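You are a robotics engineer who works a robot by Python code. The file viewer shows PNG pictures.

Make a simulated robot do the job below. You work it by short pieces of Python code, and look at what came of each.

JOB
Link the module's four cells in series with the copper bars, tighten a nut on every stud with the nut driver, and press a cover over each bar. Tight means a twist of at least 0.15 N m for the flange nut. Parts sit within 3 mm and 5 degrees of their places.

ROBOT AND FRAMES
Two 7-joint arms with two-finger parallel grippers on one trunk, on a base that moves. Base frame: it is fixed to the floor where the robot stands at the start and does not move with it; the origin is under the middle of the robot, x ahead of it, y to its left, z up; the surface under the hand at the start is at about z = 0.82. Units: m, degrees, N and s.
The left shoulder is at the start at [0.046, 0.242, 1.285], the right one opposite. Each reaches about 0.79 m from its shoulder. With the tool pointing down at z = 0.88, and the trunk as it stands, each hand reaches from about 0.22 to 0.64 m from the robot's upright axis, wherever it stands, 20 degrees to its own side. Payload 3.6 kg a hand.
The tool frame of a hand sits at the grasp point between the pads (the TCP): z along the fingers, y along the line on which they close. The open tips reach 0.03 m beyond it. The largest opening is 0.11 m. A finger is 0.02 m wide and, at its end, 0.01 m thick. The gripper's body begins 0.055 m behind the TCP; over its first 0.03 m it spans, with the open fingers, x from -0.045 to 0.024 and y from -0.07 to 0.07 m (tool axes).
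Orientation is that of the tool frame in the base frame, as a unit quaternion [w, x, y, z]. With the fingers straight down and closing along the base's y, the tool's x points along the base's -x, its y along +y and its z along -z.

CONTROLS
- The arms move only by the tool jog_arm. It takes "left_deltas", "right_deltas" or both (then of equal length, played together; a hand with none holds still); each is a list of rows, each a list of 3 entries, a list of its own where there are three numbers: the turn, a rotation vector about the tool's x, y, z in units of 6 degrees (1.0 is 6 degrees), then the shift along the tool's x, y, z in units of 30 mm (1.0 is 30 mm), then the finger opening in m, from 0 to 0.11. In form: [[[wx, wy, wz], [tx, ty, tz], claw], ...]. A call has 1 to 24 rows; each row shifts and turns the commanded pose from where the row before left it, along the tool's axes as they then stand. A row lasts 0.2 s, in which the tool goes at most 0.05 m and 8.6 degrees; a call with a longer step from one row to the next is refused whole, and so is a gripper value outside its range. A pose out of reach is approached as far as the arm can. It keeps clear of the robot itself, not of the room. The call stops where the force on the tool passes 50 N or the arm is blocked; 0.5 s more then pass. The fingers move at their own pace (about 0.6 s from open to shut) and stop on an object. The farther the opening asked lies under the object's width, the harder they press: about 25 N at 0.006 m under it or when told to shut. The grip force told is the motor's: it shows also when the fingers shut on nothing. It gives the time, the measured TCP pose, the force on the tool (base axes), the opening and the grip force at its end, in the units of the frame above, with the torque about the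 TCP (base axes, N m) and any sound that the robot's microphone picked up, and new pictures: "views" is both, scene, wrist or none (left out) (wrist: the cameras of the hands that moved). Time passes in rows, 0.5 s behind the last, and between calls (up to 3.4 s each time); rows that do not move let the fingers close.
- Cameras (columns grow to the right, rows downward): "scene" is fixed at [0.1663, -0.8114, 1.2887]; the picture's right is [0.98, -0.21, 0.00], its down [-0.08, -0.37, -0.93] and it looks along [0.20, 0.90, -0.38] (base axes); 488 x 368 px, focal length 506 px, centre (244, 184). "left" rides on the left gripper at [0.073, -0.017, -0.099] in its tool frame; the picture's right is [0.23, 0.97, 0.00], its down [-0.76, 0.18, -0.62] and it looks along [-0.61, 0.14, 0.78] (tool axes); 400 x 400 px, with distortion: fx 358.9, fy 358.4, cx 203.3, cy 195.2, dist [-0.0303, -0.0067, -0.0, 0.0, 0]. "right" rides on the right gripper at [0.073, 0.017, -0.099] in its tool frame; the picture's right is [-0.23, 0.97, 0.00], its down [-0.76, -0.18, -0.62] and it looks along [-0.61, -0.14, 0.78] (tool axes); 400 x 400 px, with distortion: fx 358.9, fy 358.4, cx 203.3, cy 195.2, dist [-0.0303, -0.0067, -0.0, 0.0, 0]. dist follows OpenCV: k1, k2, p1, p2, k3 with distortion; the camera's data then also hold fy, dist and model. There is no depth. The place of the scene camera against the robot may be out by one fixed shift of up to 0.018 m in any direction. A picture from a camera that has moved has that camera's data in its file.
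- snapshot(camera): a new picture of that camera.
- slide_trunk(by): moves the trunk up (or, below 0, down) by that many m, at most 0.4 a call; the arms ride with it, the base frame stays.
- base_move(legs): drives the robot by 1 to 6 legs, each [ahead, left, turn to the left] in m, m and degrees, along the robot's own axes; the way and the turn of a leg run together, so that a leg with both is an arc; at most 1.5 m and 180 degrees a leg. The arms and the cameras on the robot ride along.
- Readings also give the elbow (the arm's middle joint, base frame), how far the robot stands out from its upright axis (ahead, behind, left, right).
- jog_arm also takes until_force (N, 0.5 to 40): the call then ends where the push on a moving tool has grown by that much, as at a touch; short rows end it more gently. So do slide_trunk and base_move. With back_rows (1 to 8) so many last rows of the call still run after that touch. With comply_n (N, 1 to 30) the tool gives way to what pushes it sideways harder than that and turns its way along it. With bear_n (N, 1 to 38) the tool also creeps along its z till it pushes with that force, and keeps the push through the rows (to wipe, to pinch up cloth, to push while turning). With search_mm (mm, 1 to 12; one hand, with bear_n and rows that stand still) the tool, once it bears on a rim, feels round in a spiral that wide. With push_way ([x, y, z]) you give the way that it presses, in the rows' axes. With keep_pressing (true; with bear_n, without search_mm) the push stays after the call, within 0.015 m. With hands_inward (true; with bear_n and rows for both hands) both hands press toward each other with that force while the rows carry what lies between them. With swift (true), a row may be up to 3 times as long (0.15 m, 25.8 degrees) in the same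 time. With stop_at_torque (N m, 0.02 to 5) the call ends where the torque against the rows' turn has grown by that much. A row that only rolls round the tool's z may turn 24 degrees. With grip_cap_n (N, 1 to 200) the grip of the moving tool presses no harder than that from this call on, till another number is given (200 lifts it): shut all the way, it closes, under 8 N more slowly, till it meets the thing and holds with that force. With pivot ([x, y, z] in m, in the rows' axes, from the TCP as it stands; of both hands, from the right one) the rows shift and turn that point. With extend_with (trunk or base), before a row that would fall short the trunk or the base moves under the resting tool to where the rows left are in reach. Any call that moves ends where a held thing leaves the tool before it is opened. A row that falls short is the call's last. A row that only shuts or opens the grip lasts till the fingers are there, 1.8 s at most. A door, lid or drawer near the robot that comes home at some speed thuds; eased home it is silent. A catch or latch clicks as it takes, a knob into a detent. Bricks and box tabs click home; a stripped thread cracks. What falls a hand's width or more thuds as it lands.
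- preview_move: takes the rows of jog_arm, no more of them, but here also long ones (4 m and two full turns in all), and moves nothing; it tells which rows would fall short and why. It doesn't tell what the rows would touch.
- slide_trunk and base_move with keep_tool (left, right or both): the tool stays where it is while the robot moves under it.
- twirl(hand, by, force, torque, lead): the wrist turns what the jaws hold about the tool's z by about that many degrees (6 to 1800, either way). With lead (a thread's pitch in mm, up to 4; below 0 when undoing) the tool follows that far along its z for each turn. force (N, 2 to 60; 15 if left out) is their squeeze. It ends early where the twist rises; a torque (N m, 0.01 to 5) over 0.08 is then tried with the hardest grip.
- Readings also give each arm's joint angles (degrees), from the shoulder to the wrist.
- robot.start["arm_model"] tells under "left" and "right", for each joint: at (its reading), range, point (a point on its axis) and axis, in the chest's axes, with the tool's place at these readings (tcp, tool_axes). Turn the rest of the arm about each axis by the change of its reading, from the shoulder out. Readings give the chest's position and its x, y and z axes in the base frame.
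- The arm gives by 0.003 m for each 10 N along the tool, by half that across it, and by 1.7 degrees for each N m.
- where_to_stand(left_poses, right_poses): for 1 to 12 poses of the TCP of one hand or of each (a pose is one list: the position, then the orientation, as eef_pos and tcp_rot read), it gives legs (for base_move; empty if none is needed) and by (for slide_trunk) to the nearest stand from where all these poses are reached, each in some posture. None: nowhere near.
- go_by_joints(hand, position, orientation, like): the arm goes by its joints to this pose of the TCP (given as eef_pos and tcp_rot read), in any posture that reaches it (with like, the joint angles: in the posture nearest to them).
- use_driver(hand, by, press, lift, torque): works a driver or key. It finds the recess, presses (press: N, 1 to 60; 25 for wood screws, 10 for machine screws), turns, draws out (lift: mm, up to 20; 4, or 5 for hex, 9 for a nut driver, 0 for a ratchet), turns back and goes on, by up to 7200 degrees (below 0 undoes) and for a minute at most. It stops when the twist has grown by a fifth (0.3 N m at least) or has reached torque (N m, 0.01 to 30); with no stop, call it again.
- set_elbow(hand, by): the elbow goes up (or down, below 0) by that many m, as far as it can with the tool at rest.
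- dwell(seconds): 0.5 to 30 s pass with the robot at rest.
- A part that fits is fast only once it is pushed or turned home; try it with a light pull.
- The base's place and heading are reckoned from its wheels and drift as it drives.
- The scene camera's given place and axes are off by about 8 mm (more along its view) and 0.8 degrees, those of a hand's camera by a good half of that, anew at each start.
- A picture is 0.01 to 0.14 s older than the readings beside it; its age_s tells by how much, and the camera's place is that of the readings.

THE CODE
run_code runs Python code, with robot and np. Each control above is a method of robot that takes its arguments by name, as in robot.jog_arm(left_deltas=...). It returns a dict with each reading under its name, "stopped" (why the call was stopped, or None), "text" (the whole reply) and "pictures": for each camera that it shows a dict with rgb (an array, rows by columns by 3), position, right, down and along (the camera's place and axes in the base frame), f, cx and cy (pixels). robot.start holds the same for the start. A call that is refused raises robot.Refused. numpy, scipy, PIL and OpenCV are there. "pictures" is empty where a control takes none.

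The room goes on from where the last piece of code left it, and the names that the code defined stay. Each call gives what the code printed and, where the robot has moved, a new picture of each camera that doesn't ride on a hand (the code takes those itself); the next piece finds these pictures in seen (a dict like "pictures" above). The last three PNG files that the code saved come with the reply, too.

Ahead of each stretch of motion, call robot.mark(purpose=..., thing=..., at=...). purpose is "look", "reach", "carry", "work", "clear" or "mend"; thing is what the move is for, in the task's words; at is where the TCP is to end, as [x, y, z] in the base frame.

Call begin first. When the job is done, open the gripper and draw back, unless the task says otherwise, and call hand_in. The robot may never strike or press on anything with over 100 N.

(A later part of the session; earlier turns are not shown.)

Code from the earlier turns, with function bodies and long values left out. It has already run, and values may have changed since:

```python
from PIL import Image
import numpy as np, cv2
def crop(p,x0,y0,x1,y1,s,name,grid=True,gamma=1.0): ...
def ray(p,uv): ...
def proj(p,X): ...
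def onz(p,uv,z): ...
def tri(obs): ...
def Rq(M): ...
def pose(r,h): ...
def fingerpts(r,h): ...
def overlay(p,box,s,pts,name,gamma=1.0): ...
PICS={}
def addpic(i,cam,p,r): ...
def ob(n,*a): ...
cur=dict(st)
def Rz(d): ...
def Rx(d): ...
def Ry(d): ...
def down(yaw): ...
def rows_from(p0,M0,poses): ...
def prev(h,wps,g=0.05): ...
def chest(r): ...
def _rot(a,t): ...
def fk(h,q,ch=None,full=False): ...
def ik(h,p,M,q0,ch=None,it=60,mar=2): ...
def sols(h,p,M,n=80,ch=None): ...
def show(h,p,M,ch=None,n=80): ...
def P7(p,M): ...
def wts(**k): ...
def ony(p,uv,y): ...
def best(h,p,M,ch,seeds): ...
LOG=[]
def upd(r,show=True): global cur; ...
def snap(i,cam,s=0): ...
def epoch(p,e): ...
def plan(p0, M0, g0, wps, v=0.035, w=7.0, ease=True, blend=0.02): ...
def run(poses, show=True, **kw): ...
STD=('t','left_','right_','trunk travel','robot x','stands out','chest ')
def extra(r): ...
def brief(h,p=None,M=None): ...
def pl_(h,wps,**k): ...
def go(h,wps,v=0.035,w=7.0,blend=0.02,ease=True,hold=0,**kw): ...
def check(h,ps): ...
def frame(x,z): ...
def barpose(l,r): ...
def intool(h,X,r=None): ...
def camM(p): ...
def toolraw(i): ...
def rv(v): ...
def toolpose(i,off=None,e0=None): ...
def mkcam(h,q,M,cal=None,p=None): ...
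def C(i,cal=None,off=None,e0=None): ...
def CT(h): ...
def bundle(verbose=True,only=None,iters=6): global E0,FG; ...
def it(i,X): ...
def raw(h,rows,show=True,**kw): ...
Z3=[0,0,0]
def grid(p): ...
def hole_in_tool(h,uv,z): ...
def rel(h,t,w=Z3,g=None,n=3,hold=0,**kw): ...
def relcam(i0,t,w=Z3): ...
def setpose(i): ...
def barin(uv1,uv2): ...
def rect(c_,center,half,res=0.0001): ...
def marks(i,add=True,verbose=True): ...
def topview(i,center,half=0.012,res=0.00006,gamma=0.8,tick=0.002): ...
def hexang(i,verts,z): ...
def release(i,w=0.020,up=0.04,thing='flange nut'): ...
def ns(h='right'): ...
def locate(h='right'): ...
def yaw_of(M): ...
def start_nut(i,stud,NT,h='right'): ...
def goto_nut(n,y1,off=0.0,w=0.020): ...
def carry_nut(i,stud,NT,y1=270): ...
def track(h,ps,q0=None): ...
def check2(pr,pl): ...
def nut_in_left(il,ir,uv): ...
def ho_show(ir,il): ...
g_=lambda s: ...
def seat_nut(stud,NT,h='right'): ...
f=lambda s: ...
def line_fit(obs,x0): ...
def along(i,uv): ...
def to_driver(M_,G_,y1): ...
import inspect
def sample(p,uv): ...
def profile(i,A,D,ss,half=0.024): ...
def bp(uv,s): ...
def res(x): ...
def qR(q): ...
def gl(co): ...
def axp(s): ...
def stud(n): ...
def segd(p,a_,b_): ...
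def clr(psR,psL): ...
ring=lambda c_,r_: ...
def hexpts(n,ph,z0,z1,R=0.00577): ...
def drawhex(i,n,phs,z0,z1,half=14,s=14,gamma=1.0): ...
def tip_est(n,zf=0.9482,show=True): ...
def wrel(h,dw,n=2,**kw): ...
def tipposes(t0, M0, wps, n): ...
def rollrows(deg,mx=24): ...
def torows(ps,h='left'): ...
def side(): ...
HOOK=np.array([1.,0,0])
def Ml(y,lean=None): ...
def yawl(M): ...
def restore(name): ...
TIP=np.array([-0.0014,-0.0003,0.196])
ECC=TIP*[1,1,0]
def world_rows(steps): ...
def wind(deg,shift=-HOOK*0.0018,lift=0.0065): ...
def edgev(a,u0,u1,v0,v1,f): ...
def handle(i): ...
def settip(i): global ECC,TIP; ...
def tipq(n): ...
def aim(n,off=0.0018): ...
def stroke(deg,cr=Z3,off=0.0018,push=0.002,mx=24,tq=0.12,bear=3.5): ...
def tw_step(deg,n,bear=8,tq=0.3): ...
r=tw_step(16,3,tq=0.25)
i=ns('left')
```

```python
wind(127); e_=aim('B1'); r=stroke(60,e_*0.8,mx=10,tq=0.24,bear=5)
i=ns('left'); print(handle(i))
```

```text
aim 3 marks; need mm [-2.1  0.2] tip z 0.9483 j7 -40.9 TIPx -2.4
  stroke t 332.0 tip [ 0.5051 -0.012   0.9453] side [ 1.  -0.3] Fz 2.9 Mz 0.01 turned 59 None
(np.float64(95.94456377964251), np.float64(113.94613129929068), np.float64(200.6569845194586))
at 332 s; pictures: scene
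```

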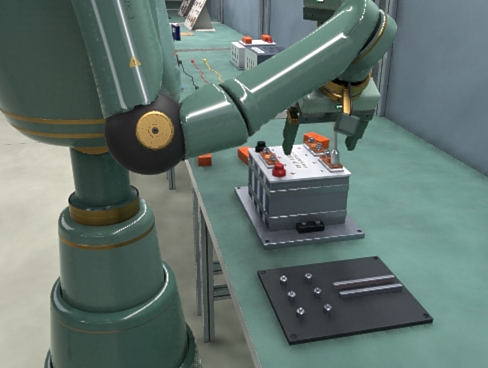

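```python
print([ (l.get('t'),l.get('left_moment'),l.get('left_wrist_force'),l.get('left_eef_pos')) for l in LOG[-3:]])
r=tw_step(66,5,bear=5,tq=0.24)
```

```text
[(327.1, [0.04, 0.04, 0.16], [0.1, 0.6, 8.2], [0.4881, -0.0088, 1.141]), (329.2, [0.09, -0.18, -0.01], [2.1, -0.2, 2.2], [0.4877, -0.0126, 1.1445]), (332.0, [-0.06, -0.19, 0.01], [0.2, 0.4, 2.9], [0.4864, -0.0113, 1.1404])]
  t 333.8 turned 66.1 M_tool [-0.18  -0.094 -0.028] tip [ 0.5035 -0.0108  0.9453] w 0.0296 Fz 3.2 None []
at 334 s; pictures: scene
```

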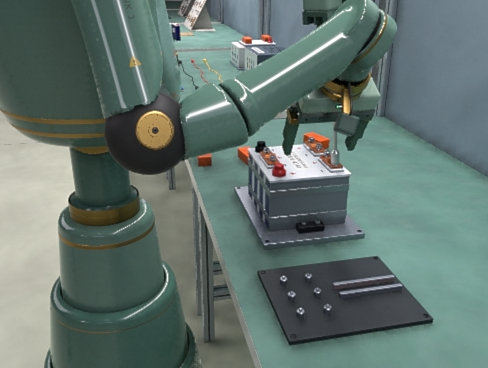

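```python
print([k for l in LOG[-12:] for k in l if 'sound' in k or 'heard' in k])
def wind(deg,shift=-HOOK*0.0015,lift=0.0068):
    z=pose(cur,'left')[1][:,2]; lift=lift+0.00033*max(cur['left_wrist_force'][2]+1,2)
    rr=[x[0][2] for x in rollrows(-(deg-4))]
    st=[(-4,-z*lift*0.6),(0,-z*lift*0.4)]+[(x,np.array(shift)/3 if k<3 else Z3) for k,x in enumerate(rr)]
    r=raw('left',world_rows(st),False); assert not r['stopped'],r['text']
    print('  wound: F',cur['left_wrist_force'],'side',side())
wind(185); e_=aim('B1',0.0015); r=stroke(170,e_*0.8,off=0.0015,mx=14,tq=0.24,bear=4)
i=ns('left'); print(handle(i))
```

```text
[]
  wound: F [0.5, 0.6, -0.8] side [-0.  0.]
  aim 1 marks; need mm [2.  0.1] tip z 0.9516 j7 18.3 TIPx -2.4
  stroke t 339.6 tip [ 0.5053 -0.0114  0.9469] side [-0.2 -0.1] Fz -0.5 Mz 0.01 turned 91 stopped in row 13 (left hand): the torque grew by the amount asked; the commanded pose is now the measured one
stopped: stopped in row 13 (left hand): the torque grew by the amount asked; the commanded pose is now the measured one | ["left joints allow a turn about the tool's z of: [100.0, -250.0]", 'stops so far: 1, the hardest at 89 N', 'stopped in row 13 (left hand): the torque grew by the amount asked; the commanded pose is now the measured one']
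(np.float64(96.03386092792206), np.float64(113.96482144008063), np.float64(200.5217752230812))
at 340 s; pictures: scene
```

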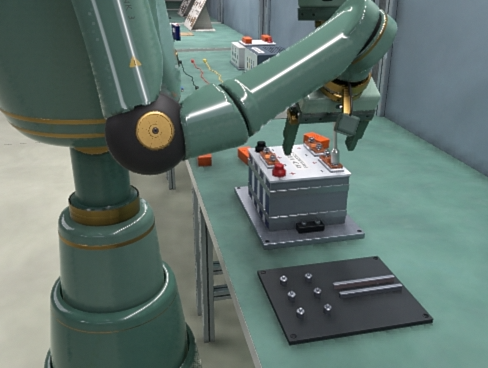

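```python
r=tw_step(5,2,bear=6,tq=0.4)
iL,iR,tw=tip_est('B1',zf=0.9436)
```

```text
t 340.7 turned 5.1 M_tool [-0.076  0.017 -0.157] tip [ 0.504  -0.0096  0.9451] w 0.0296 Fz 5.8 None []
L152 R153 4 7 tip(vis) [ 0.505  -0.0116  0.9445] tip(fk) [ 0.504  -0.0096  0.9451] yaw 35.9 z [ 0.0739 -0.0077 -0.9972] err mm [-0.1 -0.7 -9.5]
at 341 s; pictures: scene, a.png
```

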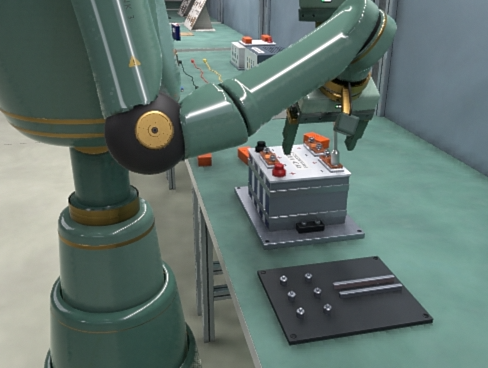

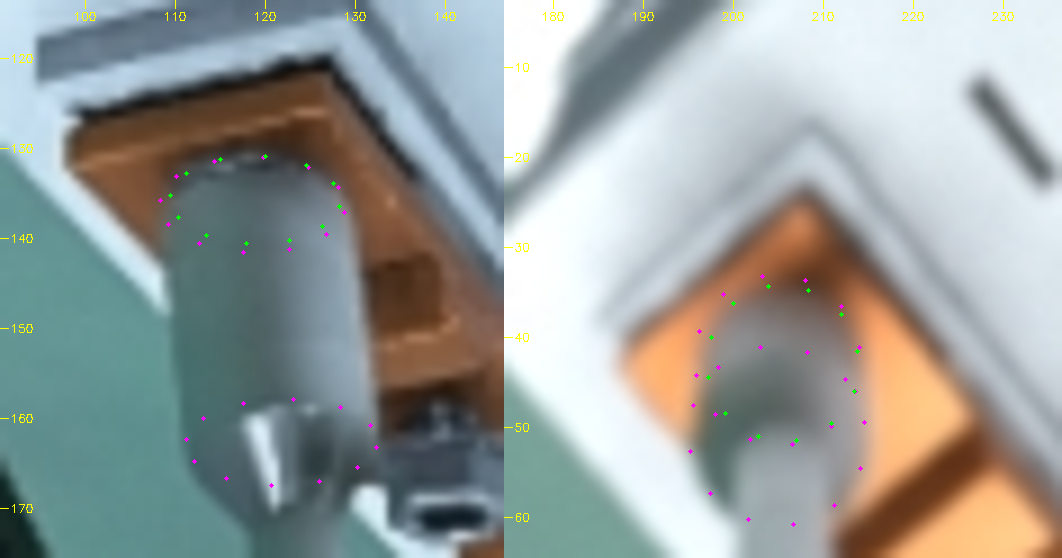

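```python
r=tw_step(10,3,bear=6,tq=0.2)
```

```text
t 342.6 turned 9.3 M_tool [-0.05   0.075 -0.15 ] tip [ 0.5048 -0.0105  0.9461] w 0.0296 Fz 3.9 None []
at 343 s; pictures: scene
```

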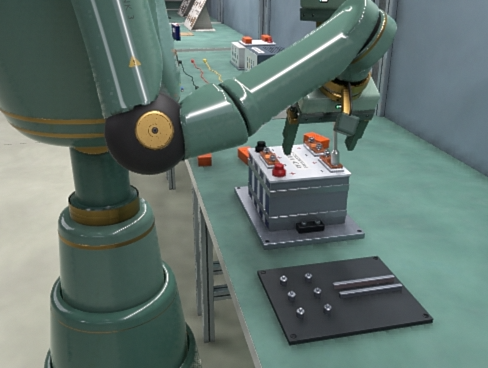

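```python
for l in LOG[-8:]: print([x for x in l['text'].split('\n') if not(x.startswith(STD[1:]) or x.startswith('t:') or 'joints allow' in x or 'stops so far' in x)], l.get('left_moment'))
r=tw_step(24,6,bear=8,tq=0.11)
```

```text
[] [0.04, 0.04, 0.16]
[] [0.09, -0.18, -0.01]
[] [-0.06, -0.19, 0.01]
[] [0.03, -0.2, 0.03]
[] [0.0, 0.0, 0.03]
['stopped in row 13 (left hand): the torque grew by the amount asked; the commanded pose is now the measured one'] [-0.02, 0.04, 0.01]
[] [0.04, 0.06, 0.16]
[] [0.0, 0.09, 0.15]
  t 343.4 turned 1.3 M_tool [-0.041  0.036 -0.028] tip [ 0.5052 -0.01    0.9453] w 0.0296 Fz -2.5 stopped in row 2 (left hand): the torque grew by the amount asked; the commanded pose is now the measured one []
at 343 s; pictures: scene
```

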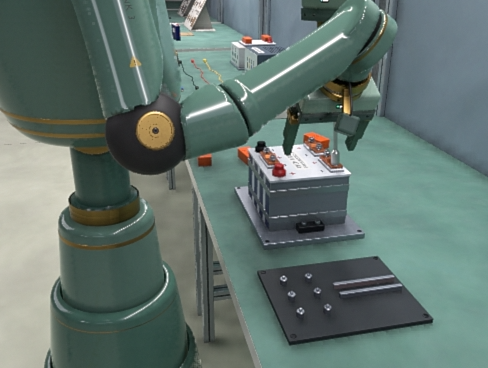

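```python
r=tw_step(36,9,bear=8,tq=0.25)
print(r['text'])
```

```text
t 344.3 turned 3.3 M_tool [-0.012  0.027 -0.01 ] tip [ 0.5048 -0.011   0.9452] w 0.0296 Fz -0.5 stopped in row 3 (left hand): the torque grew by the amount asked; the commanded pose is now the measured one []
t: 344.3
left_eef_pos: [0.4882, -0.0121, 1.1405]
left_tcp_rot: [0.036, -0.196, 0.98, -0.006]
left_wrist_force: [-0.3, -0.6, -0.5]
left_moment: [0.0, 0.03, 0.01]
left_grip_width: 0.0296
left_finger_force: 24.0
left_joint angles: [105.3, -8.9, -120.0, 83.3, -94.6, 71.4, -91.7]
left_elbow: [0.415, 0.2385, 1.4622]
right_eef_pos: [0.4372, -0.1098, 1.035]
right_tcp_rot: [0.186, -0.678, 0.687, 0.183]
right_wrist_force: [0.2, 0.1, 0.2]
right_moment: [0.0, 0.03, -0.01]
right_grip_width: 0.0942
right_finger_force: 0.0
right_joint angles: [5.2, 19.3, -8.2, 113.8, 96.5, -127.6, -18.4]
right_elbow: [0.168, -0.2721, 1.1099]
left joints allow a turn about the tool's z of: [80.0, -290.0]
trunk travel left (down, up): [-0.517, 0.246]
robot x, y, heading: [0.0879, 0.0708, -0.3]
stands out: [0.443, 0.322, 0.302, 0.406]
chest position: [0.0986, 0.0692, 1.4034]
chest axes: [[0.9997, 0.0019, -0.0235], [-0.0019, 1.0, 0.0003], [0.0235, -0.0002, 0.9997]]
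stops so far: 1, the hardest at 89 N
stopped in row 3 (left hand): the torque grew by the amount asked; the commanded pose is now the measured one
at 344 s; pictures: scene
```

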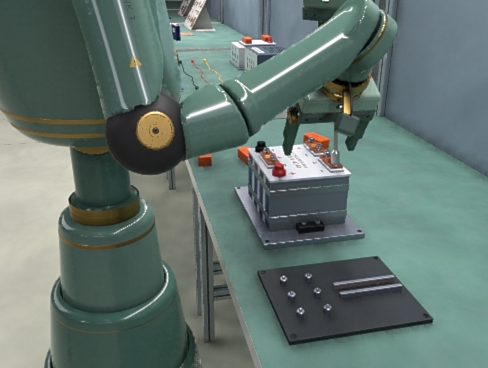

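```python
def best_pics(n,k=3):
    o=[]
    for i in PICS:
        if i[0] in 'RL' and i[1:].isdigit() and int(i[1:])>=int(st0[n]):
            c=C(i); X=stud(n); dpt=(X-c['position'])@c['along']; uv=proj(c,X)
            if dpt>0 and 15<uv[0]<385 and 12<uv[1]<240: o.append((round(dpt,3),i,np.round(uv).tolist()))
    return sorted(o)[:k]
st0={n:30 for n in('B2','C1','C2','A1','A2')}
for n in st0: print(n,[x for x in best_pics(n,200) if int(x[1][1:])>=58 and int(x[1][1:])<113][:14])
Image.fromarray(np.vstack([np.hstack([drawhex(i,n,[None],0.9495,0.9533,half=11,s=12,gamma=0.8) for n in('B2','C1','C2','A1','A2')]) for i in ('R110',)]+[np.hstack([drawhex(i,n,[None],0.9495,0.9533,half=11,s=12,gamma=0.8) for i,n in(('L111','B2'),('L111','C1'),('L111','C2'),('L109','A1'),('L109','A2'))])])).save('a.png')
import os; os.remove('t.png')
```

```text
B2 [(np.float64(0.121), 'R95', [169.0, 44.0]), (np.float64(0.123), 'R94', [171.0, 39.0]), (np.float64(0.127), 'R96', [284.0, 81.0]), (np.float64(0.128), 'R92', [170.0, 38.0]), (np.float64(0.128), 'R93', [170.0, 38.0]), (np.float64(0.144), 'L85', [206.0, 159.0]), (np.float64(0.144), 'L86', [206.0, 159.0]), (np.float64(0.145), 'L84', [207.0, 157.0]), (np.float64(0.146), 'L83', [205.0, 155.0]), (np.float64(0.148), 'L82', [206.0, 152.0]), (np.float64(0.148), 'L87', [210.0, 151.0]), (np.float64(0.149), 'L81', [205.0, 152.0]), (np.float64(0.152), 'L78', [204.0, 141.0]), (np.float64(0.152), 'L80', [205.0, 141.0])]
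C1 [(np.float64(0.12), 'L84', [247.0, 57.0]), (np.float64(0.121), 'L83', [245.0, 56.0]), (np.float64(0.123), 'L82', [245.0, 53.0]), (np.float64(0.124), 'L81', [244.0, 54.0]), (np.float64(0.127), 'L78', [242.0, 44.0]), (np.float64(0.127), 'L80', [242.0, 43.0]), (np.float64(0.143), 'R58', [197.0, 144.0]), (np.float64(0.145), 'L85', [309.0, 164.0]), (np.float64(0.145), 'L86', [309.0, 164.0]), (np.float64(0.149), 'L87', [311.0, 156.0]), (np.float64(0.176), 'R59', [198.0, 104.0]), (np.float64(0.18), 'L88', [294.0, 114.0]), (np.float64(0.305), 'L111', [127.0, 98.0]), (np.float64(0.33), 'R110', [157.0, 190.0])]
C2 [(np.float64(0.126), 'R58', [282.0, 74.0]), (np.float64(0.158), 'R59', [267.0, 45.0]), (np.float64(0.181), 'L88', [375.0, 119.0]), (np.float64(0.322), 'L111', [97.0, 128.0]), (np.float64(0.369), 'R110', [170.0, 205.0]), (np.float64(0.369), 'R112', [170.0, 204.0])]
A1 [(np.float64(0.276), 'R110', [271.0, 146.0]), (np.float64(0.277), 'R112', [271.0, 146.0]), (np.float64(0.331), 'L109', [106.0, 112.0]), (np.float64(0.338), 'L111', [244.0, 146.0]), (np.float64(0.396), 'L99', [262.0, 202.0])]
A2 [(np.float64(0.315), 'R110', [272.0, 168.0]), (np.float64(0.315), 'R112', [273.0, 168.0]), (np.float64(0.317), 'L109', [63.0, 89.0]), (np.float64(0.355), 'L111', [211.0, 171.0]), (np.float64(0.363), 'L99', [267.0, 229.0])]
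at 344 s; pictures: a.png
```

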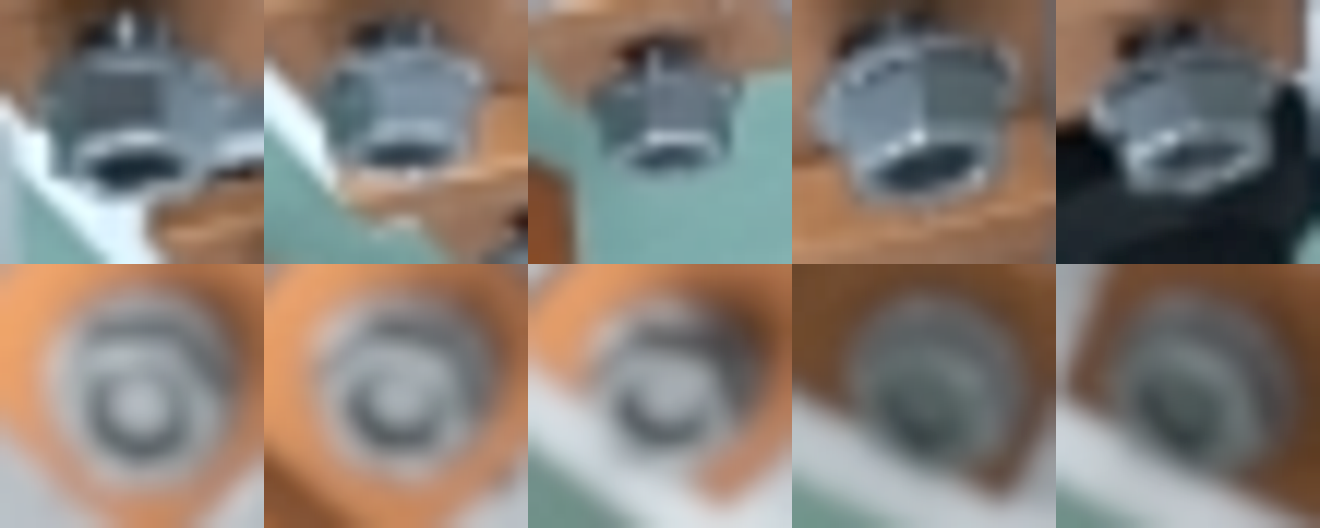

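```python
PH={'B2':49,'C1':34,'C2':31,'A1':33,'A2':37}; OFFH=0.0016
def to_nut(n,clear=0.961):
    settip(ns('left'))
    q_,M_=pose(cur,'left'); t_=q_+M_@TIP; z=M_[:,2]; j7=cur['left_joint angles'][6]
    tgt=stud(n)-HOOK*(OFFH+0.0002)+[0,0,0.0025]
    y0=yawl(M_); best=None
    for y in np.arange(PH[n]-35-120,400,60):
        Mz=Ml(y); qq,e=ik('left',tgt-Mz@TIP,Ml(y0),cur['left_joint angles']); j=qq[6]+(y-y0)
        if j<167: best=(y,j)
    y1,j1=best; up=(clear-t_[2])/-z[2]
    t1=t_-z*up; N=int(np.ceil(max((y1-y0)/22,np.linalg.norm(tgt-t1)/0.02,4)))+1
    f=np.ones(N); f[0]=f[-1]=0.6; f=np.cumsum(f)/f.sum(); g=np.sin(np.minimum(f/0.85,1)*np.pi/2)**2
    # take the lean back to its nominal value while drawing out
    Mn=Ml(y0+3); ps=[(t_-z*up*0.5-(M_@Rz(-3))@TIP,M_@Rz(-3),0.0),(t1-Mn@TIP,Mn,0.0)]
    for a_,b_ in zip(f,g):
        t=t1+(tgt-t1)*[b_,b_,np.clip((a_-0.8)/0.2,0,1)]; M=Mn@Rz(-(y1-y0-3)*a_); ps.append((t-M@TIP,M,0.0))
    robot.mark(purpose='carry',thing='nut driver',at=ps[-1][0].tolist())
    r=run({'left':ps}); assert not r['stopped']
    robot.mark(purpose='work',thing='flange nut',at=(ps[-1][0]-[0,0,0.011]).tolist())
def tipz(): q_,M_=pose(cur,'left'); return (q_+M_@TIP)[2]
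TOT={}
def drive(n,k,first=False,end=-145):
    for a_ in range(k):
        if not(first and a_==0): wind(305,-HOOK*(OFFH-0.0004))
        e_=aim(n,OFFH); j0=cur['left_joint angles'][6]
        last=TOT.get(n,0)>1300
        deg=j0-(-168 if last else end) if (first and a_==0) or last else 305
        r=stroke(deg,e_*0.8,off=OFFH,tq=0.22,bear=5 if last else 3.5)
        TOT[n]=TOT.get(n,0)+j0-cur['left_joint angles'][6]
        ex=max(0.9505-TOT[n]/360*0.001,0.9451); print('   total',round(TOT[n]),'tip z - expected mm',round((tipz()-ex)*1000,1))
        if r['stopped'] or tipz()-ex>0.0022: return r
    return r
to_nut('B2'); r=drive('B2',2,first=True)
iL,iR,tw=tip_est('B2',zf=0.947)
```

```text
Traceback (most recent call last):
  File "code154", line 33, in <module>
    to_nut('B2'); r=drive('B2',2,first=True)
    ~~~~~~^^^^^^
  File "code154", line 18, in to_nut
    r=run({'left':ps}); assert not r['stopped']
  File "code16", line 28, in run
    r=robot.jog_arm(**{h+'_deltas':rows[h][a:a+24] for h in rows},**kw); upd(r,False)
Refused: row 5 steps farther than a row can; nothing moved
at 344 s; pictures: scene
```

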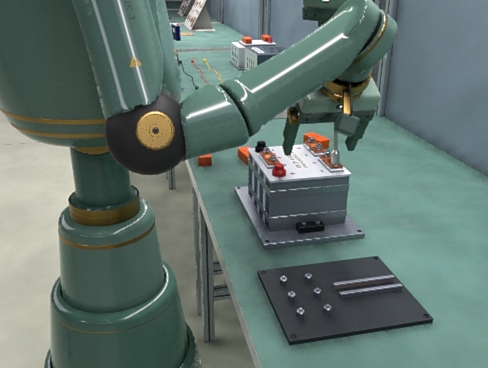

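```python
src=inspect.getsource(to_nut).replace("r=run({'left':ps})","r=run({'left':ps},swift=True)"); exec(src,globals()); TO_NUT_SRC=src
to_nut('B2'); r=drive('B2',2,first=True)
iL,iR,tw=tip_est('B2',zf=0.947)
```

```text
left t=347.5 pos [0.49   0.0352 1.153 ] F [0.4, 0.4, -0.3] Mo [0.0, 0.04, 0.03] w 0.0296 gf 23.5 q [100.6, 3.2, -111.6, 93.1, -109.2, 80.9, 139.2] err mm [1.1 1.6 1. ] deg [-0.22  0.03  0.12]
stopped: None | ["left joints allow a turn about the tool's z of: [310.0, -60.0]", 'stops so far: 1, the hardest at 89 N']
  aim 2 marks; need mm [-0.1 -1.1] tip z 0.9574 j7 139.2 TIPx -2.9
  stroke t 352.0 tip [0.505  0.0317 0.9483] side [0.2 0.9] Fz 3.3 Mz 0.08 turned 281 None
   total 281 tip z - expected mm -1.5
  wound: F [0.1, -0.3, -1.4] side [-0.1  0. ]
  aim 2 marks; need mm [0.2 1. ] tip z 0.9551 j7 158.9 TIPx -3.2
  stroke t 359.9 tip [0.5043 0.0288 0.9489] side [0.3 0.6] Fz 0.5 Mz 0.05 turned 300 None
   total 581 tip z - expected mm -0.0
L158 R159 1 6 tip(vis) [0.5044 0.0303 0.9485] tip(fk) [0.5043 0.0288 0.9489] yaw 329.6 z [ 0.0821  0.0047 -0.9966] err mm [-0.6 -0.7 -5.5]
at 360 s; pictures: scene, a.png
```

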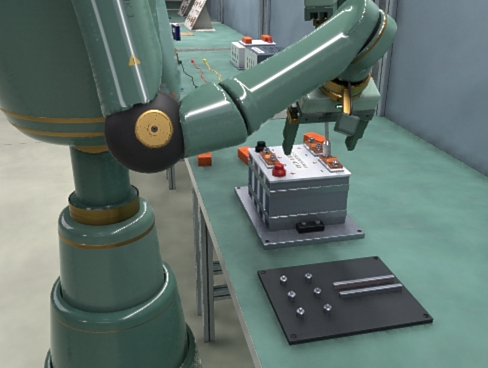

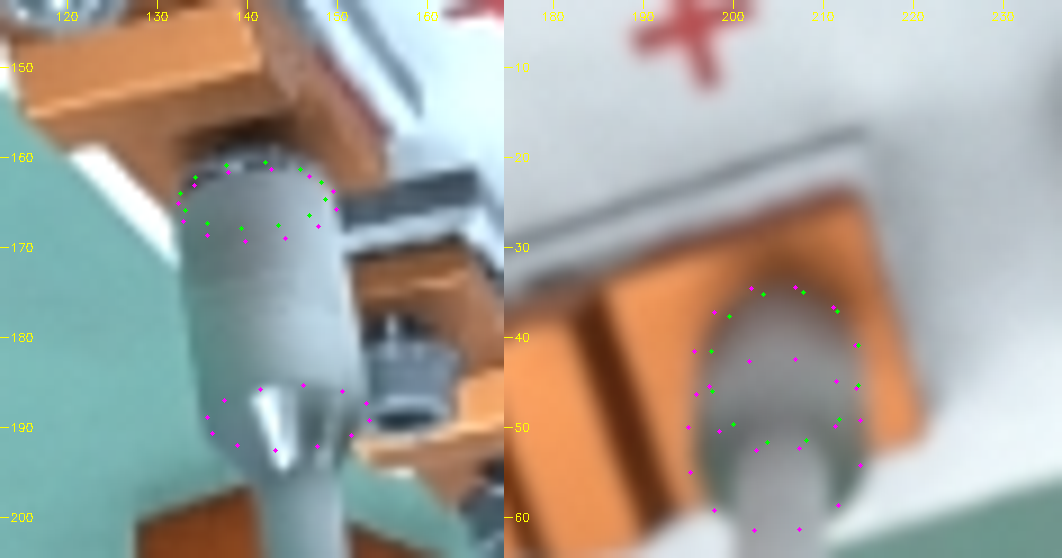

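```python
def snug(n):
    for k in range(2):
        room=cur['left_joint angles'][6]+169; j0=cur['left_joint angles'][6]
        if room<6: print('  no room to confirm'); return False
        d_=min(room,36); r=tw_step(d_,int(np.ceil(d_/4)),bear=7,tq=0.24)
        TOT[n]+=j0-cur['left_joint angles'][6]
        if r['stopped']: return True
    return False
r=drive('B2',5)
if r['stopped']: print(snug('B2'))
iL,iR,tw=tip_est('B2',zf=0.9436)
```

```text
wound: F [0.9, 0.5, -1.0] side [-0.1  0.1]
  aim 3 marks; need mm [0.6 1.5] tip z 0.9538 j7 158.3 TIPx -3.4
  stroke t 368.0 tip [0.5048 0.0312 0.9471] side [-0.9  0.5] Fz 2.5 Mz -0.05 turned 301 None
   total 882 tip z - expected mm -1.0
  wound: F [0.1, -0.9, -0.2] side [-0.1  0. ]
  aim 2 marks; need mm [-1.  0.] tip z 0.9536 j7 158.2 TIPx -3.4
  stroke t 375.8 tip [0.5051 0.0305 0.9464] side [-0.5  0.4] Fz 1.6 Mz -0.01 turned 301 None
   total 1182 tip z - expected mm -0.8
  wound: F [0.8, -1.0, -1.9] side [-0.1  0.2]
  aim 1 marks; need mm [-1.  -0.3] tip z 0.9531 j7 157.9 TIPx -3.2
  stroke t 383.9 tip [0.5055 0.0309 0.9458] side [-0.4  0.6] Fz 0.8 Mz 0.01 turned 300 None
   total 1482 tip z - expected mm -0.6
  wound: F [0.9, 0.4, -1.7] side [-0.2 -0.1]
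  aim 2 marks; need mm [-0.8  0.8] tip z 0.9534 j7 157.6 TIPx -3.5
  stroke t 391.6 tip [0.5052 0.0309 0.9461] side [0.2 0.3] Fz -1.8 Mz -0.01 turned 234 stopped in row 17 (left hand): the torque grew by the amount asked; the commanded pose is now the measured one
stopped: stopped in row 17 (left hand): the torque grew by the amount asked; the commanded pose is now the measured one | ["left joints allow a turn about the tool's z of: [90.0, -280.0]", 'stops so far: 1, the hardest at 89 N', 'stopped in row 17 (left hand): the torque grew by the amount asked; the commanded pose is now the measured one']
   total 1716 tip z - expected mm 0.4
  t 392.9 turned 9.1 M_tool [-0.08  -0.04   0.007] tip [0.5054 0.0314 0.9451] w 0.0296 Fz -1.3 stopped in row 4 (left hand): the torque grew by the amount asked; the commanded pose is now the measured one []
True
L164 R165 3 7 tip(vis) [0.5052 0.0307 0.9454] tip(fk) [0.5054 0.0314 0.9451] yaw 26.3 z [ 0.0738  0.009  -0.9972] err mm [ 0.2 -0.3 -8.6]
at 393 s; pictures: scene, a.png
```

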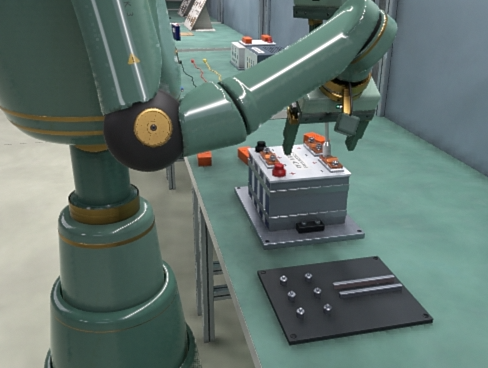

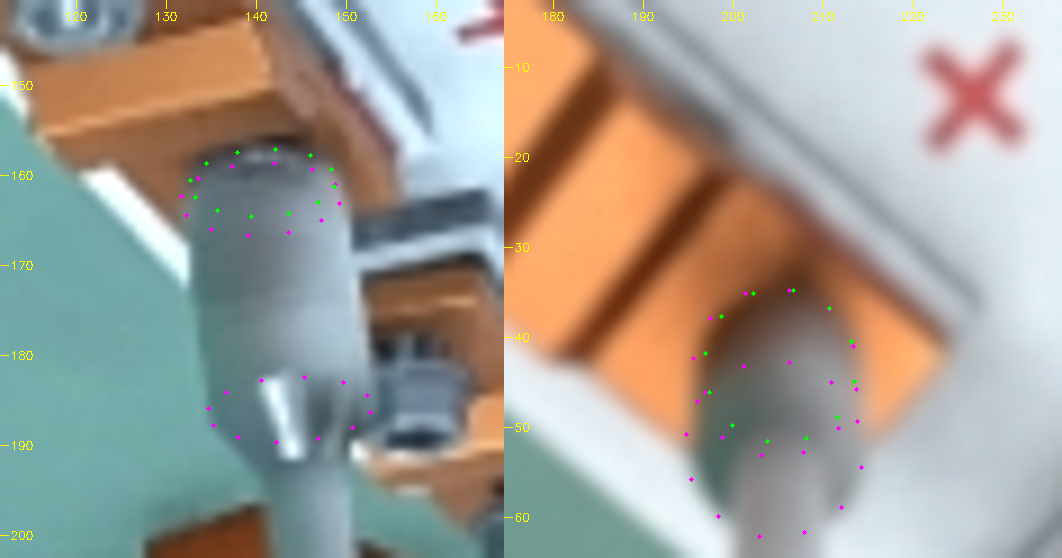

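```python
to_nut('C1'); r=drive('C1',7,first=True)
if r['stopped'] and TOT['C1']>1400: print(snug('C1'))
iL,iR,tw=tip_est('C1',zf=0.9436)
```

```text
left t=396.0 pos [0.49   0.0762 1.1512] F [-0.5, 0.4, -0.4] Mo [-0.01, 0.03, 0.03] w 0.0296 gf 24.3 q [99.9, 10.6, -112.0, 99.3, -112.3, 80.8, 123.6] err mm [ 0.2  0.1 -0.9] deg [-0.14  0.08  0.13]
stopped: None | ["left joints allow a turn about the tool's z of: [300.0, -80.0]", 'stops so far: 1, the hardest at 89 N']
  aim 4 marks; need mm [ 0.2 -0.4] tip z 0.956 j7 123.6 TIPx -3.3
  stroke t 400.3 tip [0.5039 0.0734 0.9489] side [-0.9  0.3] Fz 1.0 Mz 0.0 turned 264 None
   total 264 tip z - expected mm -0.9
  wound: F [-0.4, 0.0, -0.8] side [0.1 0.1]
  aim 2 marks; need mm [-0.8 -0.7] tip z 0.9552 j7 158.2 TIPx -3.7
  stroke t 408.1 tip [0.5053 0.0729 0.947 ] side [-0.3  0.3] Fz 1.0 Mz 0.02 turned 298 None
   total 562 tip z - expected mm -1.9
  wound: F [-0.4, 0.5, -0.7] side [-0.1  0.2]
  aim 2 marks; need mm [0.5 0.7] tip z 0.9532 j7 157.8 TIPx -4.0
  stroke t 416.1 tip [0.5044 0.0748 0.9478] side [-0.2  0.1] Fz 0.5 Mz 0.01 turned 297 None
   total 859 tip z - expected mm -0.3
  wound: F [-0.4, -0.1, -1.6] side [0.2 0.2]
  aim 2 marks; need mm [-0.8 -0.7] tip z 0.9541 j7 157.5 TIPx -3.9
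  stroke t 424.0 tip [0.5049 0.0722 0.9472] side [-0.2 -0.8] Fz 1.1 Mz 0.0 turned 297 None
   total 1156 tip z - expected mm -0.1
  wound: F [0.4, 0.1, -1.2] side [ 0.1 -0.1]
  aim 3 marks; need mm [-0.   0.9] tip z 0.9526 j7 156.6 TIPx -4.3
  stroke t 431.9 tip [0.5048 0.0743 0.9455] side [-0.5  0. ] Fz 2.6 Mz 0.02 turned 297 None
   total 1452 tip z - expected mm -1.0
  wound: F [-0.2, -0.4, -2.1] side [0.2 0. ]
  aim 1 marks; need mm [-0.1 -1.3] tip z 0.9525 j7 156.5 TIPx -4.2
  stroke t 439.1 tip [0.5052 0.0731 0.9455] side [0.1 0.1] Fz -0.8 Mz -0.01 turned 155 stopped in row 14 (left hand): the torque grew by the amount asked; the commanded pose is now the measured one
stopped: stopped in row 14 (left hand): the torque grew by the amount asked; the commanded pose is now the measured one | ["left joints allow a turn about the tool's z of: [170.0, -200.0]", 'stops so far: 1, the hardest at 89 N', 'stopped in row 14 (left hand): the torque grew by the amount asked; the commanded pose is now the measured one']
   total 1607 tip z - expected mm -0.5
  t 440.3 turned 7.9 M_tool [-0.01  -0.001  0.02 ] tip [0.5051 0.0736 0.9464] w 0.0296 Fz 1.0 stopped in row 4 (left hand): the torque grew by the amount asked; the commanded pose is now the measured one []
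True
L173 R174 5 7 tip(vis) [0.5052 0.0733 0.946 ] tip(fk) [0.5051 0.0736 0.9464] yaw 106.2 z [ 0.0816 -0.0012 -0.9967] err mm [ 0.4  0.2 -8. ]
at 440 s; pictures: scene, a.png
```

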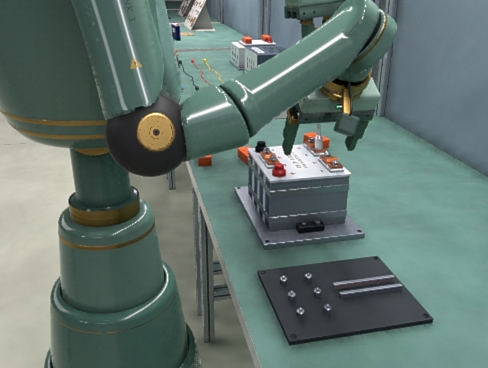

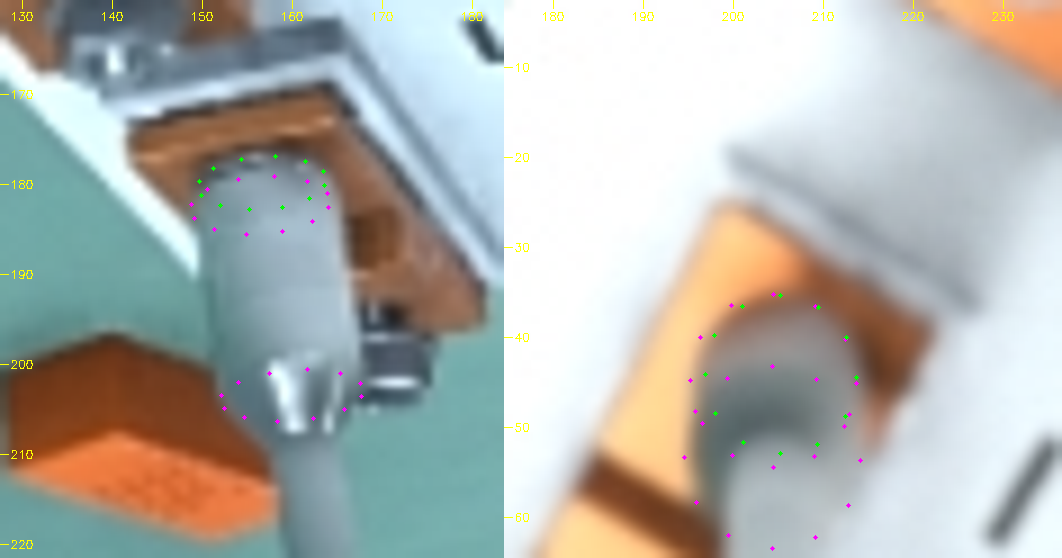

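```python
to_nut('C2'); r=drive('C2',7,first=True)
if r['stopped'] and TOT['C2']>1400: print(snug('C2'))
iL,iR,tw=tip_est('C2',zf=0.9436)
```

```text
left t=442.6 pos [0.491  0.1175 1.1503] F [1.1, -0.2, -1.5] Mo [0.0, -0.04, 0.0] w 0.0296 gf 24.2 q [96.9, 19.7, -107.6, 105.4, -119.0, 86.8, 116.8] err mm [ 1.  -0.5 -1.8] deg [-0.25  0.08  0.09]
stopped: None | ["left joints allow a turn about the tool's z of: [290.0, -80.0]", 'stops so far: 1, the hardest at 89 N']
  aim 2 marks; need mm [ 0.2 -0.4] tip z 0.9545 j7 116.8 TIPx -3.7
Traceback (most recent call last):
  File "code158", line 1, in <module>
    to_nut('C2'); r=drive('C2',7,first=True)
                    ~~~~~^^^^^^^^^^^^^^^^^^^
  File "code154", line 28, in drive
    r=stroke(deg,e_*0.8,off=OFFH,tq=0.22,bear=5 if last else 3.5)
  File "code142", line 18, in stroke
    r=raw('left',rows[a_:a_+24],False,bear_n=bear,stop_at_torque=tq)
  File "code23", line 3, in raw
    r=upd(robot.jog_arm(**{h+'_deltas':[[[float(a)/6 for a in w],[float(a)/0.03 for a in t],float(g)] for w,t,g in rows]},**kw),False); GR[h]=rows[-1][2]
          ~~~~~~~~~~~~~^^^^^^^^^^^^^^^^^^^^^^^^^^^^^^^^^^^^^^^^^^^^^^^^^^^^^^^^^^^^^^^^^^^^^^^^^^^^^^^^^^^^^^^^^^^^^^^^^^^^^^^^
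Refused: row 9 steps farther than a row can; nothing moved
at 443 s; pictures: scene
```

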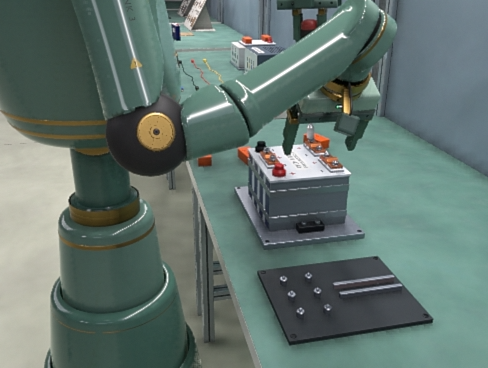

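```python
def stroke_rows(deg,cr=Z3,off=0.0018,push=0.002,mx=24):
    s=HOOK*(off+push)
    st=[(0,np.array(cr)),(0,Z3),(0,s*0.35),(0,s*0.35),(5,s*0.3),(8,Z3)]
    rr=[x[0][2] for x in rollrows(deg-13,mx)]; cs=np.cumsum(rr); k0=int(np.argmax(cs>=30))
    st+=[(x,-HOOK*(push+0.0004)/4 if k0<=k<k0+4 else Z3) for k,x in enumerate(rr)]
    return world_rows(st)
deg=116.8+145
rr=[x[0][2] for x in rollrows(deg-15,24)]; print(np.round(rr,2))
st=[(0,Z3)]*4+[(5,Z3),(10,Z3)]+[(x,-HOOK*0.0012 if k in(1,2) else Z3) for k,x in enumerate(rr)]
print([round(np.linalg.norm(r_[1])*1000,2) for r_ in world_rows(st)])
print([(round(r_[0][2],1),round(np.linalg.norm(r_[1])*1000,2)) for r_ in stroke_rows(deg,off=OFFH,mx=23)])
```

```text
[13.22 22.04 22.04 22.04 22.04 22.04 22.04 22.04 22.04 22.04 22.04 13.22]
[np.float64(0.0), np.float64(0.0), np.float64(0.0), np.float64(0.0), np.float64(0.33), np.float64(0.65), np.float64(0.86), np.float64(1.66), np.float64(2.02), np.float64(1.43), np.float64(1.43), np.float64(1.43), np.float64(1.43), np.float64(1.43), np.float64(1.43), np.float64(1.43), np.float64(1.43), np.float64(0.86)]
[(0, np.float64(0.0)), (0, np.float64(0.0)), (0, np.float64(1.26)), (0, np.float64(1.26)), (5, np.float64(1.34)), (8, np.float64(0.52)), (np.float64(13.3), np.float64(0.87)), (np.float64(22.2), np.float64(1.42)), (np.float64(22.2), np.float64(1.64)), (np.float64(22.2), np.float64(1.82)), (np.float64(22.2), np.float64(1.95)), (np.float64(22.2), np.float64(1.44)), (np.float64(22.2), np.float64(1.44)), (np.float64(22.2), np.float64(1.44)), (np.float64(22.2), np.float64(1.44)), (np.float64(22.2), np.float64(1.44)), (np.float64(22.2), np.float64(1.44)), (np.float64(13.3), np.float64(0.87))]
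at 443 s; pictures: none, as the robot has not moved
```

```python
def world_rows(steps):
    q_,M_=pose(cur,'left'); rows=[]; E=ECC*min(1,0.0032/np.linalg.norm(ECC)); carry=np.zeros(3)
    for ro,sh in steps:
        t=M_.T@(np.array(sh,float)+carry)+E-Rz(ro)@E; t2=t.copy()
        if abs(ro)>8.5 and np.linalg.norm(t)>0.00193: t2=t*0.00193/np.linalg.norm(t)
        carry=M_@(t-t2); rows.append(((0,0,ro),t2,0.0)); M_=M_@Rz(ro)
    return rows
r=drive('C2',7,first=True)
if r['stopped'] and TOT['C2']>1400: print(snug('C2'))
iL,iR,tw=tip_est('C2',zf=0.9436)
```

```text
aim 2 marks; need mm [ 0.2 -0.4] tip z 0.9545 j7 116.8 TIPx -3.7
  stroke t 446.7 tip [0.5056 0.1162 0.9502] side [-0.5  0.7] Fz 3.4 Mz 0.04 turned 254 None
   total 254 tip z - expected mm 0.5
  wound: F [-0.2, -0.3, -1.5] side [-0.1 -0.1]
  aim 2 marks; need mm [0.  0.7] tip z 0.9569 j7 156.5 TIPx -4.0
  stroke t 454.6 tip [0.5051 0.1157 0.9504] side [-0.5 -0.1] Fz -0.7 Mz -0.02 turned 294 None
   total 548 tip z - expected mm 1.4
  wound: F [-0.6, -0.4, -1.3] side [0.1 0. ]
  aim 2 marks; need mm [0.8 0.2] tip z 0.9595 j7 155.7 TIPx -4.0
  stroke t 462.7 tip [0.5056 0.1141 0.9487] side [-0.9 -0.1] Fz 0.8 Mz 0.01 turned 293 None
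   total 841 tip z - expected mm 0.6
  wound: F [0.3, 0.4, -0.9] side [-0.1  0.1]
  aim 2 marks; need mm [-0.4 -0.7] tip z 0.9554 j7 155.1 TIPx -4.1
  stroke t 470.6 tip [0.5063 0.1155 0.948 ] side [-0.   0.3] Fz 5.1 Mz 0.04 turned 293 None
   total 1134 tip z - expected mm 0.7
  wound: F [0.1, 0.5, -1.6] side [-0.2  0. ]
  aim 2 marks; need mm [ 0.9 -0.5] tip z 0.9546 j7 154.2 TIPx -3.7
  stroke t 478.7 tip [0.506  0.1146 0.9454] side [-0.3  0.2] Fz 2.0 Mz -0.03 turned 292 None
   total 1426 tip z - expected mm -1.1
  wound: F [-0.2, -0.3, -0.9] side [0.1 0.1]
  aim 2 marks; need mm [ 0.7 -0.4] tip z 0.9518 j7 153.6 TIPx -3.7
  stroke t 486.8 tip [0.5054 0.1149 0.9456] side [-0.6  0.5] Fz 4.1 Mz 0.02 turned 309 None
   total 1734 tip z - expected mm -0.0
  wound: F [0.4, -0.1, -1.1] side [-0.   0.1]
  aim 3 marks; need mm [-1.5 -1.2] tip z 0.9527 j7 138.5 TIPx -3.6
  stroke t 493.2 tip [0.5048 0.1159 0.9474] side [-0.3  0.1] Fz -1.2 Mz 0.0 turned 96 stopped in row 11 (left hand): the torque grew by the amount asked; the commanded pose is now the measured one
stopped: stopped in row 11 (left hand): the torque grew by the amount asked; the commanded pose is now the measured one | ["left joints allow a turn about the tool's z of: [220.0, -160.0]", 'stops so far: 1, the hardest at 89 N', 'stopped in row 11 (left hand): the torque grew by the amount asked; the commanded pose is now the measured one']
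   total 1831 tip z - expected mm 2.0
  t 494.4 turned 7.5 M_tool [ 0.008 -0.049  0.012] tip [0.5027 0.1149 0.9462] w 0.0296 Fz 1.5 stopped in row 4 (left hand): the torque grew by the amount asked; the commanded pose is now the measured one []
True
L184 R185 6 7 tip(vis) [0.5045 0.1153 0.9453] tip(fk) [0.5027 0.1149 0.9462] yaw 152.7 z [ 0.0664  0.0024 -0.9978] err mm [-0.3  0.4 -8.7]
at 494 s; pictures: scene, a.png
```

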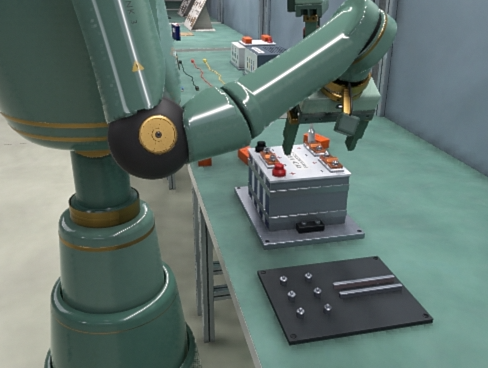

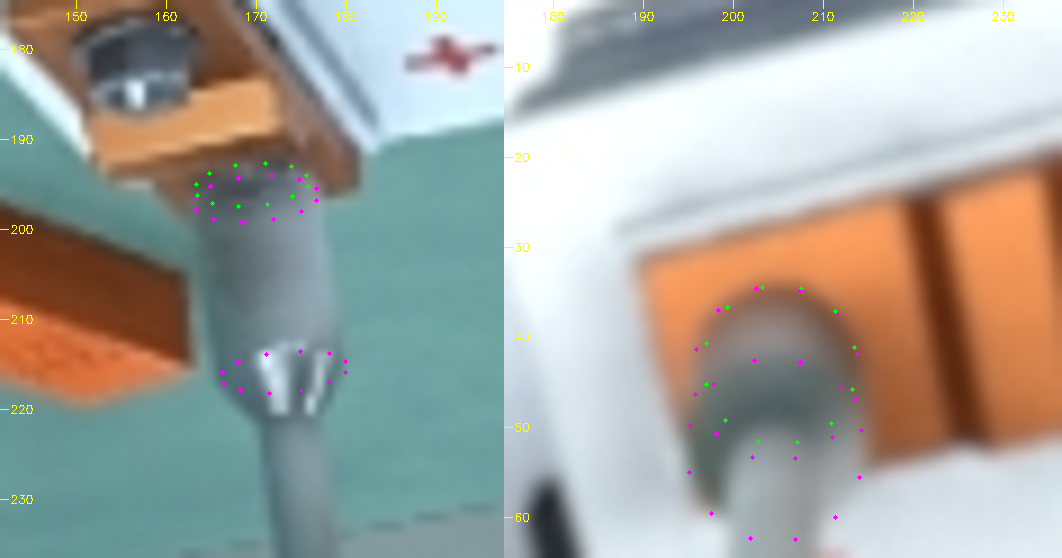

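```python
brief('left'); print(cur['left_elbow'])
q_,M_=pose(cur,'left'); y0=yawl(M_)
for n in ('A2','A1'):
    tg=stud(n)+[0,0,-0.005]
    ys=[y0+40,y0+80,260,270]+list(np.arange(240,-61,-25))
    ps=[(tg-Ml(y)@TIP,Ml(y),0.0) for y in ys]
    check('left',ps); print(track('left',ps[:4]))
```

```text
left t=494.4 pos [0.4927 0.1125 1.142 ] F [-0.4, 0.4, 1.5] Mo [0.03, 0.04, -0.01] w 0.0296 gf 24.0 q [100.0, 17.0, -112.2, 103.1, -113.6, 81.6, 34.6]
[0.4231, 0.3779, 1.4333]
left 17 every row is in reach
(array([  85.,   14.,  -97.,  120., -137.,  106.,  164.]), 'maxstep', 60, 'margin', 8, 'err', 0)
left 17 every row is in reach
(array([  85.,    6.,  -96.,  113., -137.,  106.,  164.]), 'maxstep', 60, 'margin', 8, 'err', 0)
at 494 s; pictures: scene
```

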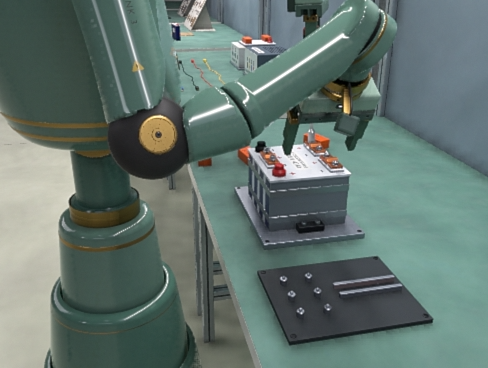

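```python
to_nut('A2',clear=0.964); r=drive('A2',7,first=True)
if r['stopped'] and TOT['A2']>1400: print(snug('A2'))
iL,iR,tw=tip_est('A2',zf=0.9436)
```

```text
left t=496.8 pos [0.3843 0.0757 1.1497] F [0.3, -0.2, -2.0] Mo [0.02, -0.01, -0.03] w 0.0296 gf 24.6 q [89.7, 13.3, -99.9, 120.6, -132.3, 100.4, 139.6] err mm [ 1.   0.4 -2.3] deg [-0.01 -0.18  0.32]
stopped: None | ["left joints allow a turn about the tool's z of: [330.0, -60.0]", 'stops so far: 1, the hardest at 89 N']
  aim 1 marks; need mm [-1.6 -0.4] tip z 0.9547 j7 139.6 TIPx -3.2
  stroke t 501.1 tip [0.3989 0.0733 0.9485] side [-0.6  0.9] Fz 1.2 Mz 0.02 turned 267 None
   total 267 tip z - expected mm -1.3
  wound: F [0.2, 0.1, -1.1] side [-0.1  0.1]
  aim 0 marks; need mm [-0.1  1.4] tip z 0.9553 j7 157.7 TIPx -4.3
  stroke t 509.0 tip [0.3999 0.0732 0.9488] side [-0.3  0.2] Fz 0.8 Mz 0.06 turned 284 None
   total 551 tip z - expected mm -0.2
  wound: F [0.3, 0.8, -1.0] side [-0.2 -0.1]
  aim 0 marks; need mm [ 0.1 -0.7] tip z 0.9558 j7 157.5 TIPx -4.1
  stroke t 517.0 tip [0.3989 0.0726 0.9478] side [0.1 0.1] Fz 2.2 Mz 0.02 turned 284 None
   total 836 tip z - expected mm -0.4
  wound: F [0.2, -0.3, -0.7] side [-0.1  0. ]
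  aim 0 marks; need mm [-1.5 -1.5] tip z 0.9534 j7 158.2 TIPx -4.0
  stroke t 525.1 tip [0.3988 0.073  0.9482] side [-0.3  0.4] Fz -0.8 Mz 0.0 turned 285 None
   total 1120 tip z - expected mm 0.8
  wound: F [0.3, -0.4, -1.0] side [ 0.1 -0.1]
  aim 0 marks; need mm [1.9 0.9] tip z 0.9542 j7 158.6 TIPx -4.4
  stroke t 533.0 tip [0.3987 0.074  0.9499] side [-0.6  0.5] Fz 4.9 Mz 0.03 turned 286 None
   total 1406 tip z - expected mm 3.3
L192 R193 0 7 tip(vis) [0.3984 0.0737 0.9496] tip(fk) [0.3987 0.074  0.9499] yaw 317.2 z [ 0.0758 -0.0039 -0.9971] err mm [-0.5  0.9 -4.4]
at 533 s; pictures: scene, a.png
```

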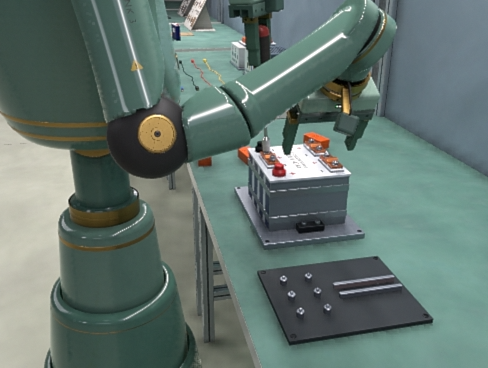

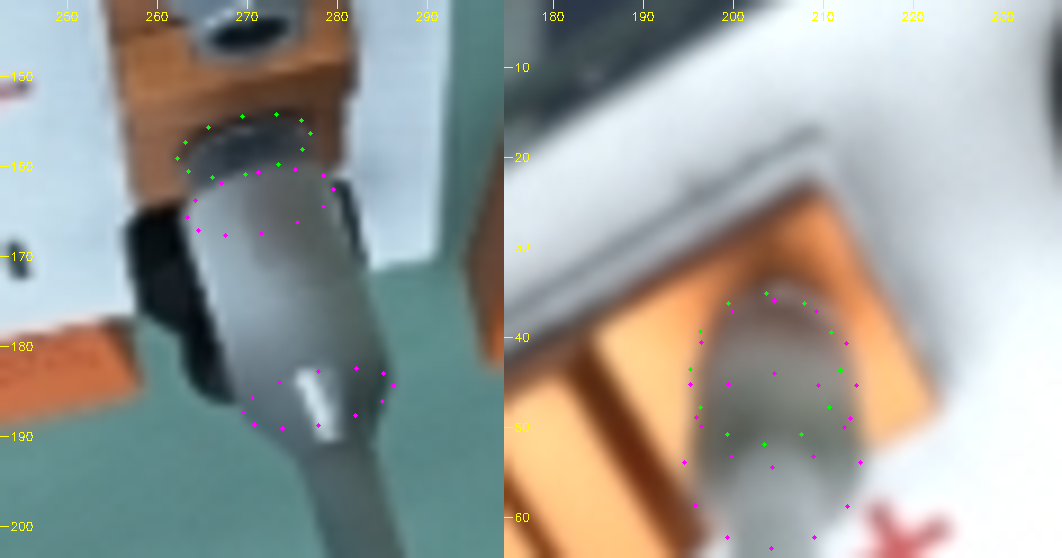

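```python
wind(305,-HOOK*(OFFH-0.0004),lift=0.0035)
settip(ns('left')); iL,iR,tw=tip_est('A2',zf=0.9445)
crop(PICS[iL][1],100,0,300,110,5,'b.png')
```

```text
wound: F [-0.3, -0.7, -1.0] side [0.1 0.1]
L195 R196 0 7 tip(vis) [0.3975 0.0738 0.9539] tip(fk) [0.3982 0.0741 0.9539] yaw 262.5 z [ 0.0833 -0.004  -0.9965] err mm [-1.3  1.  -0.1]
at 537 s; pictures: scene, a.png, b.png
```

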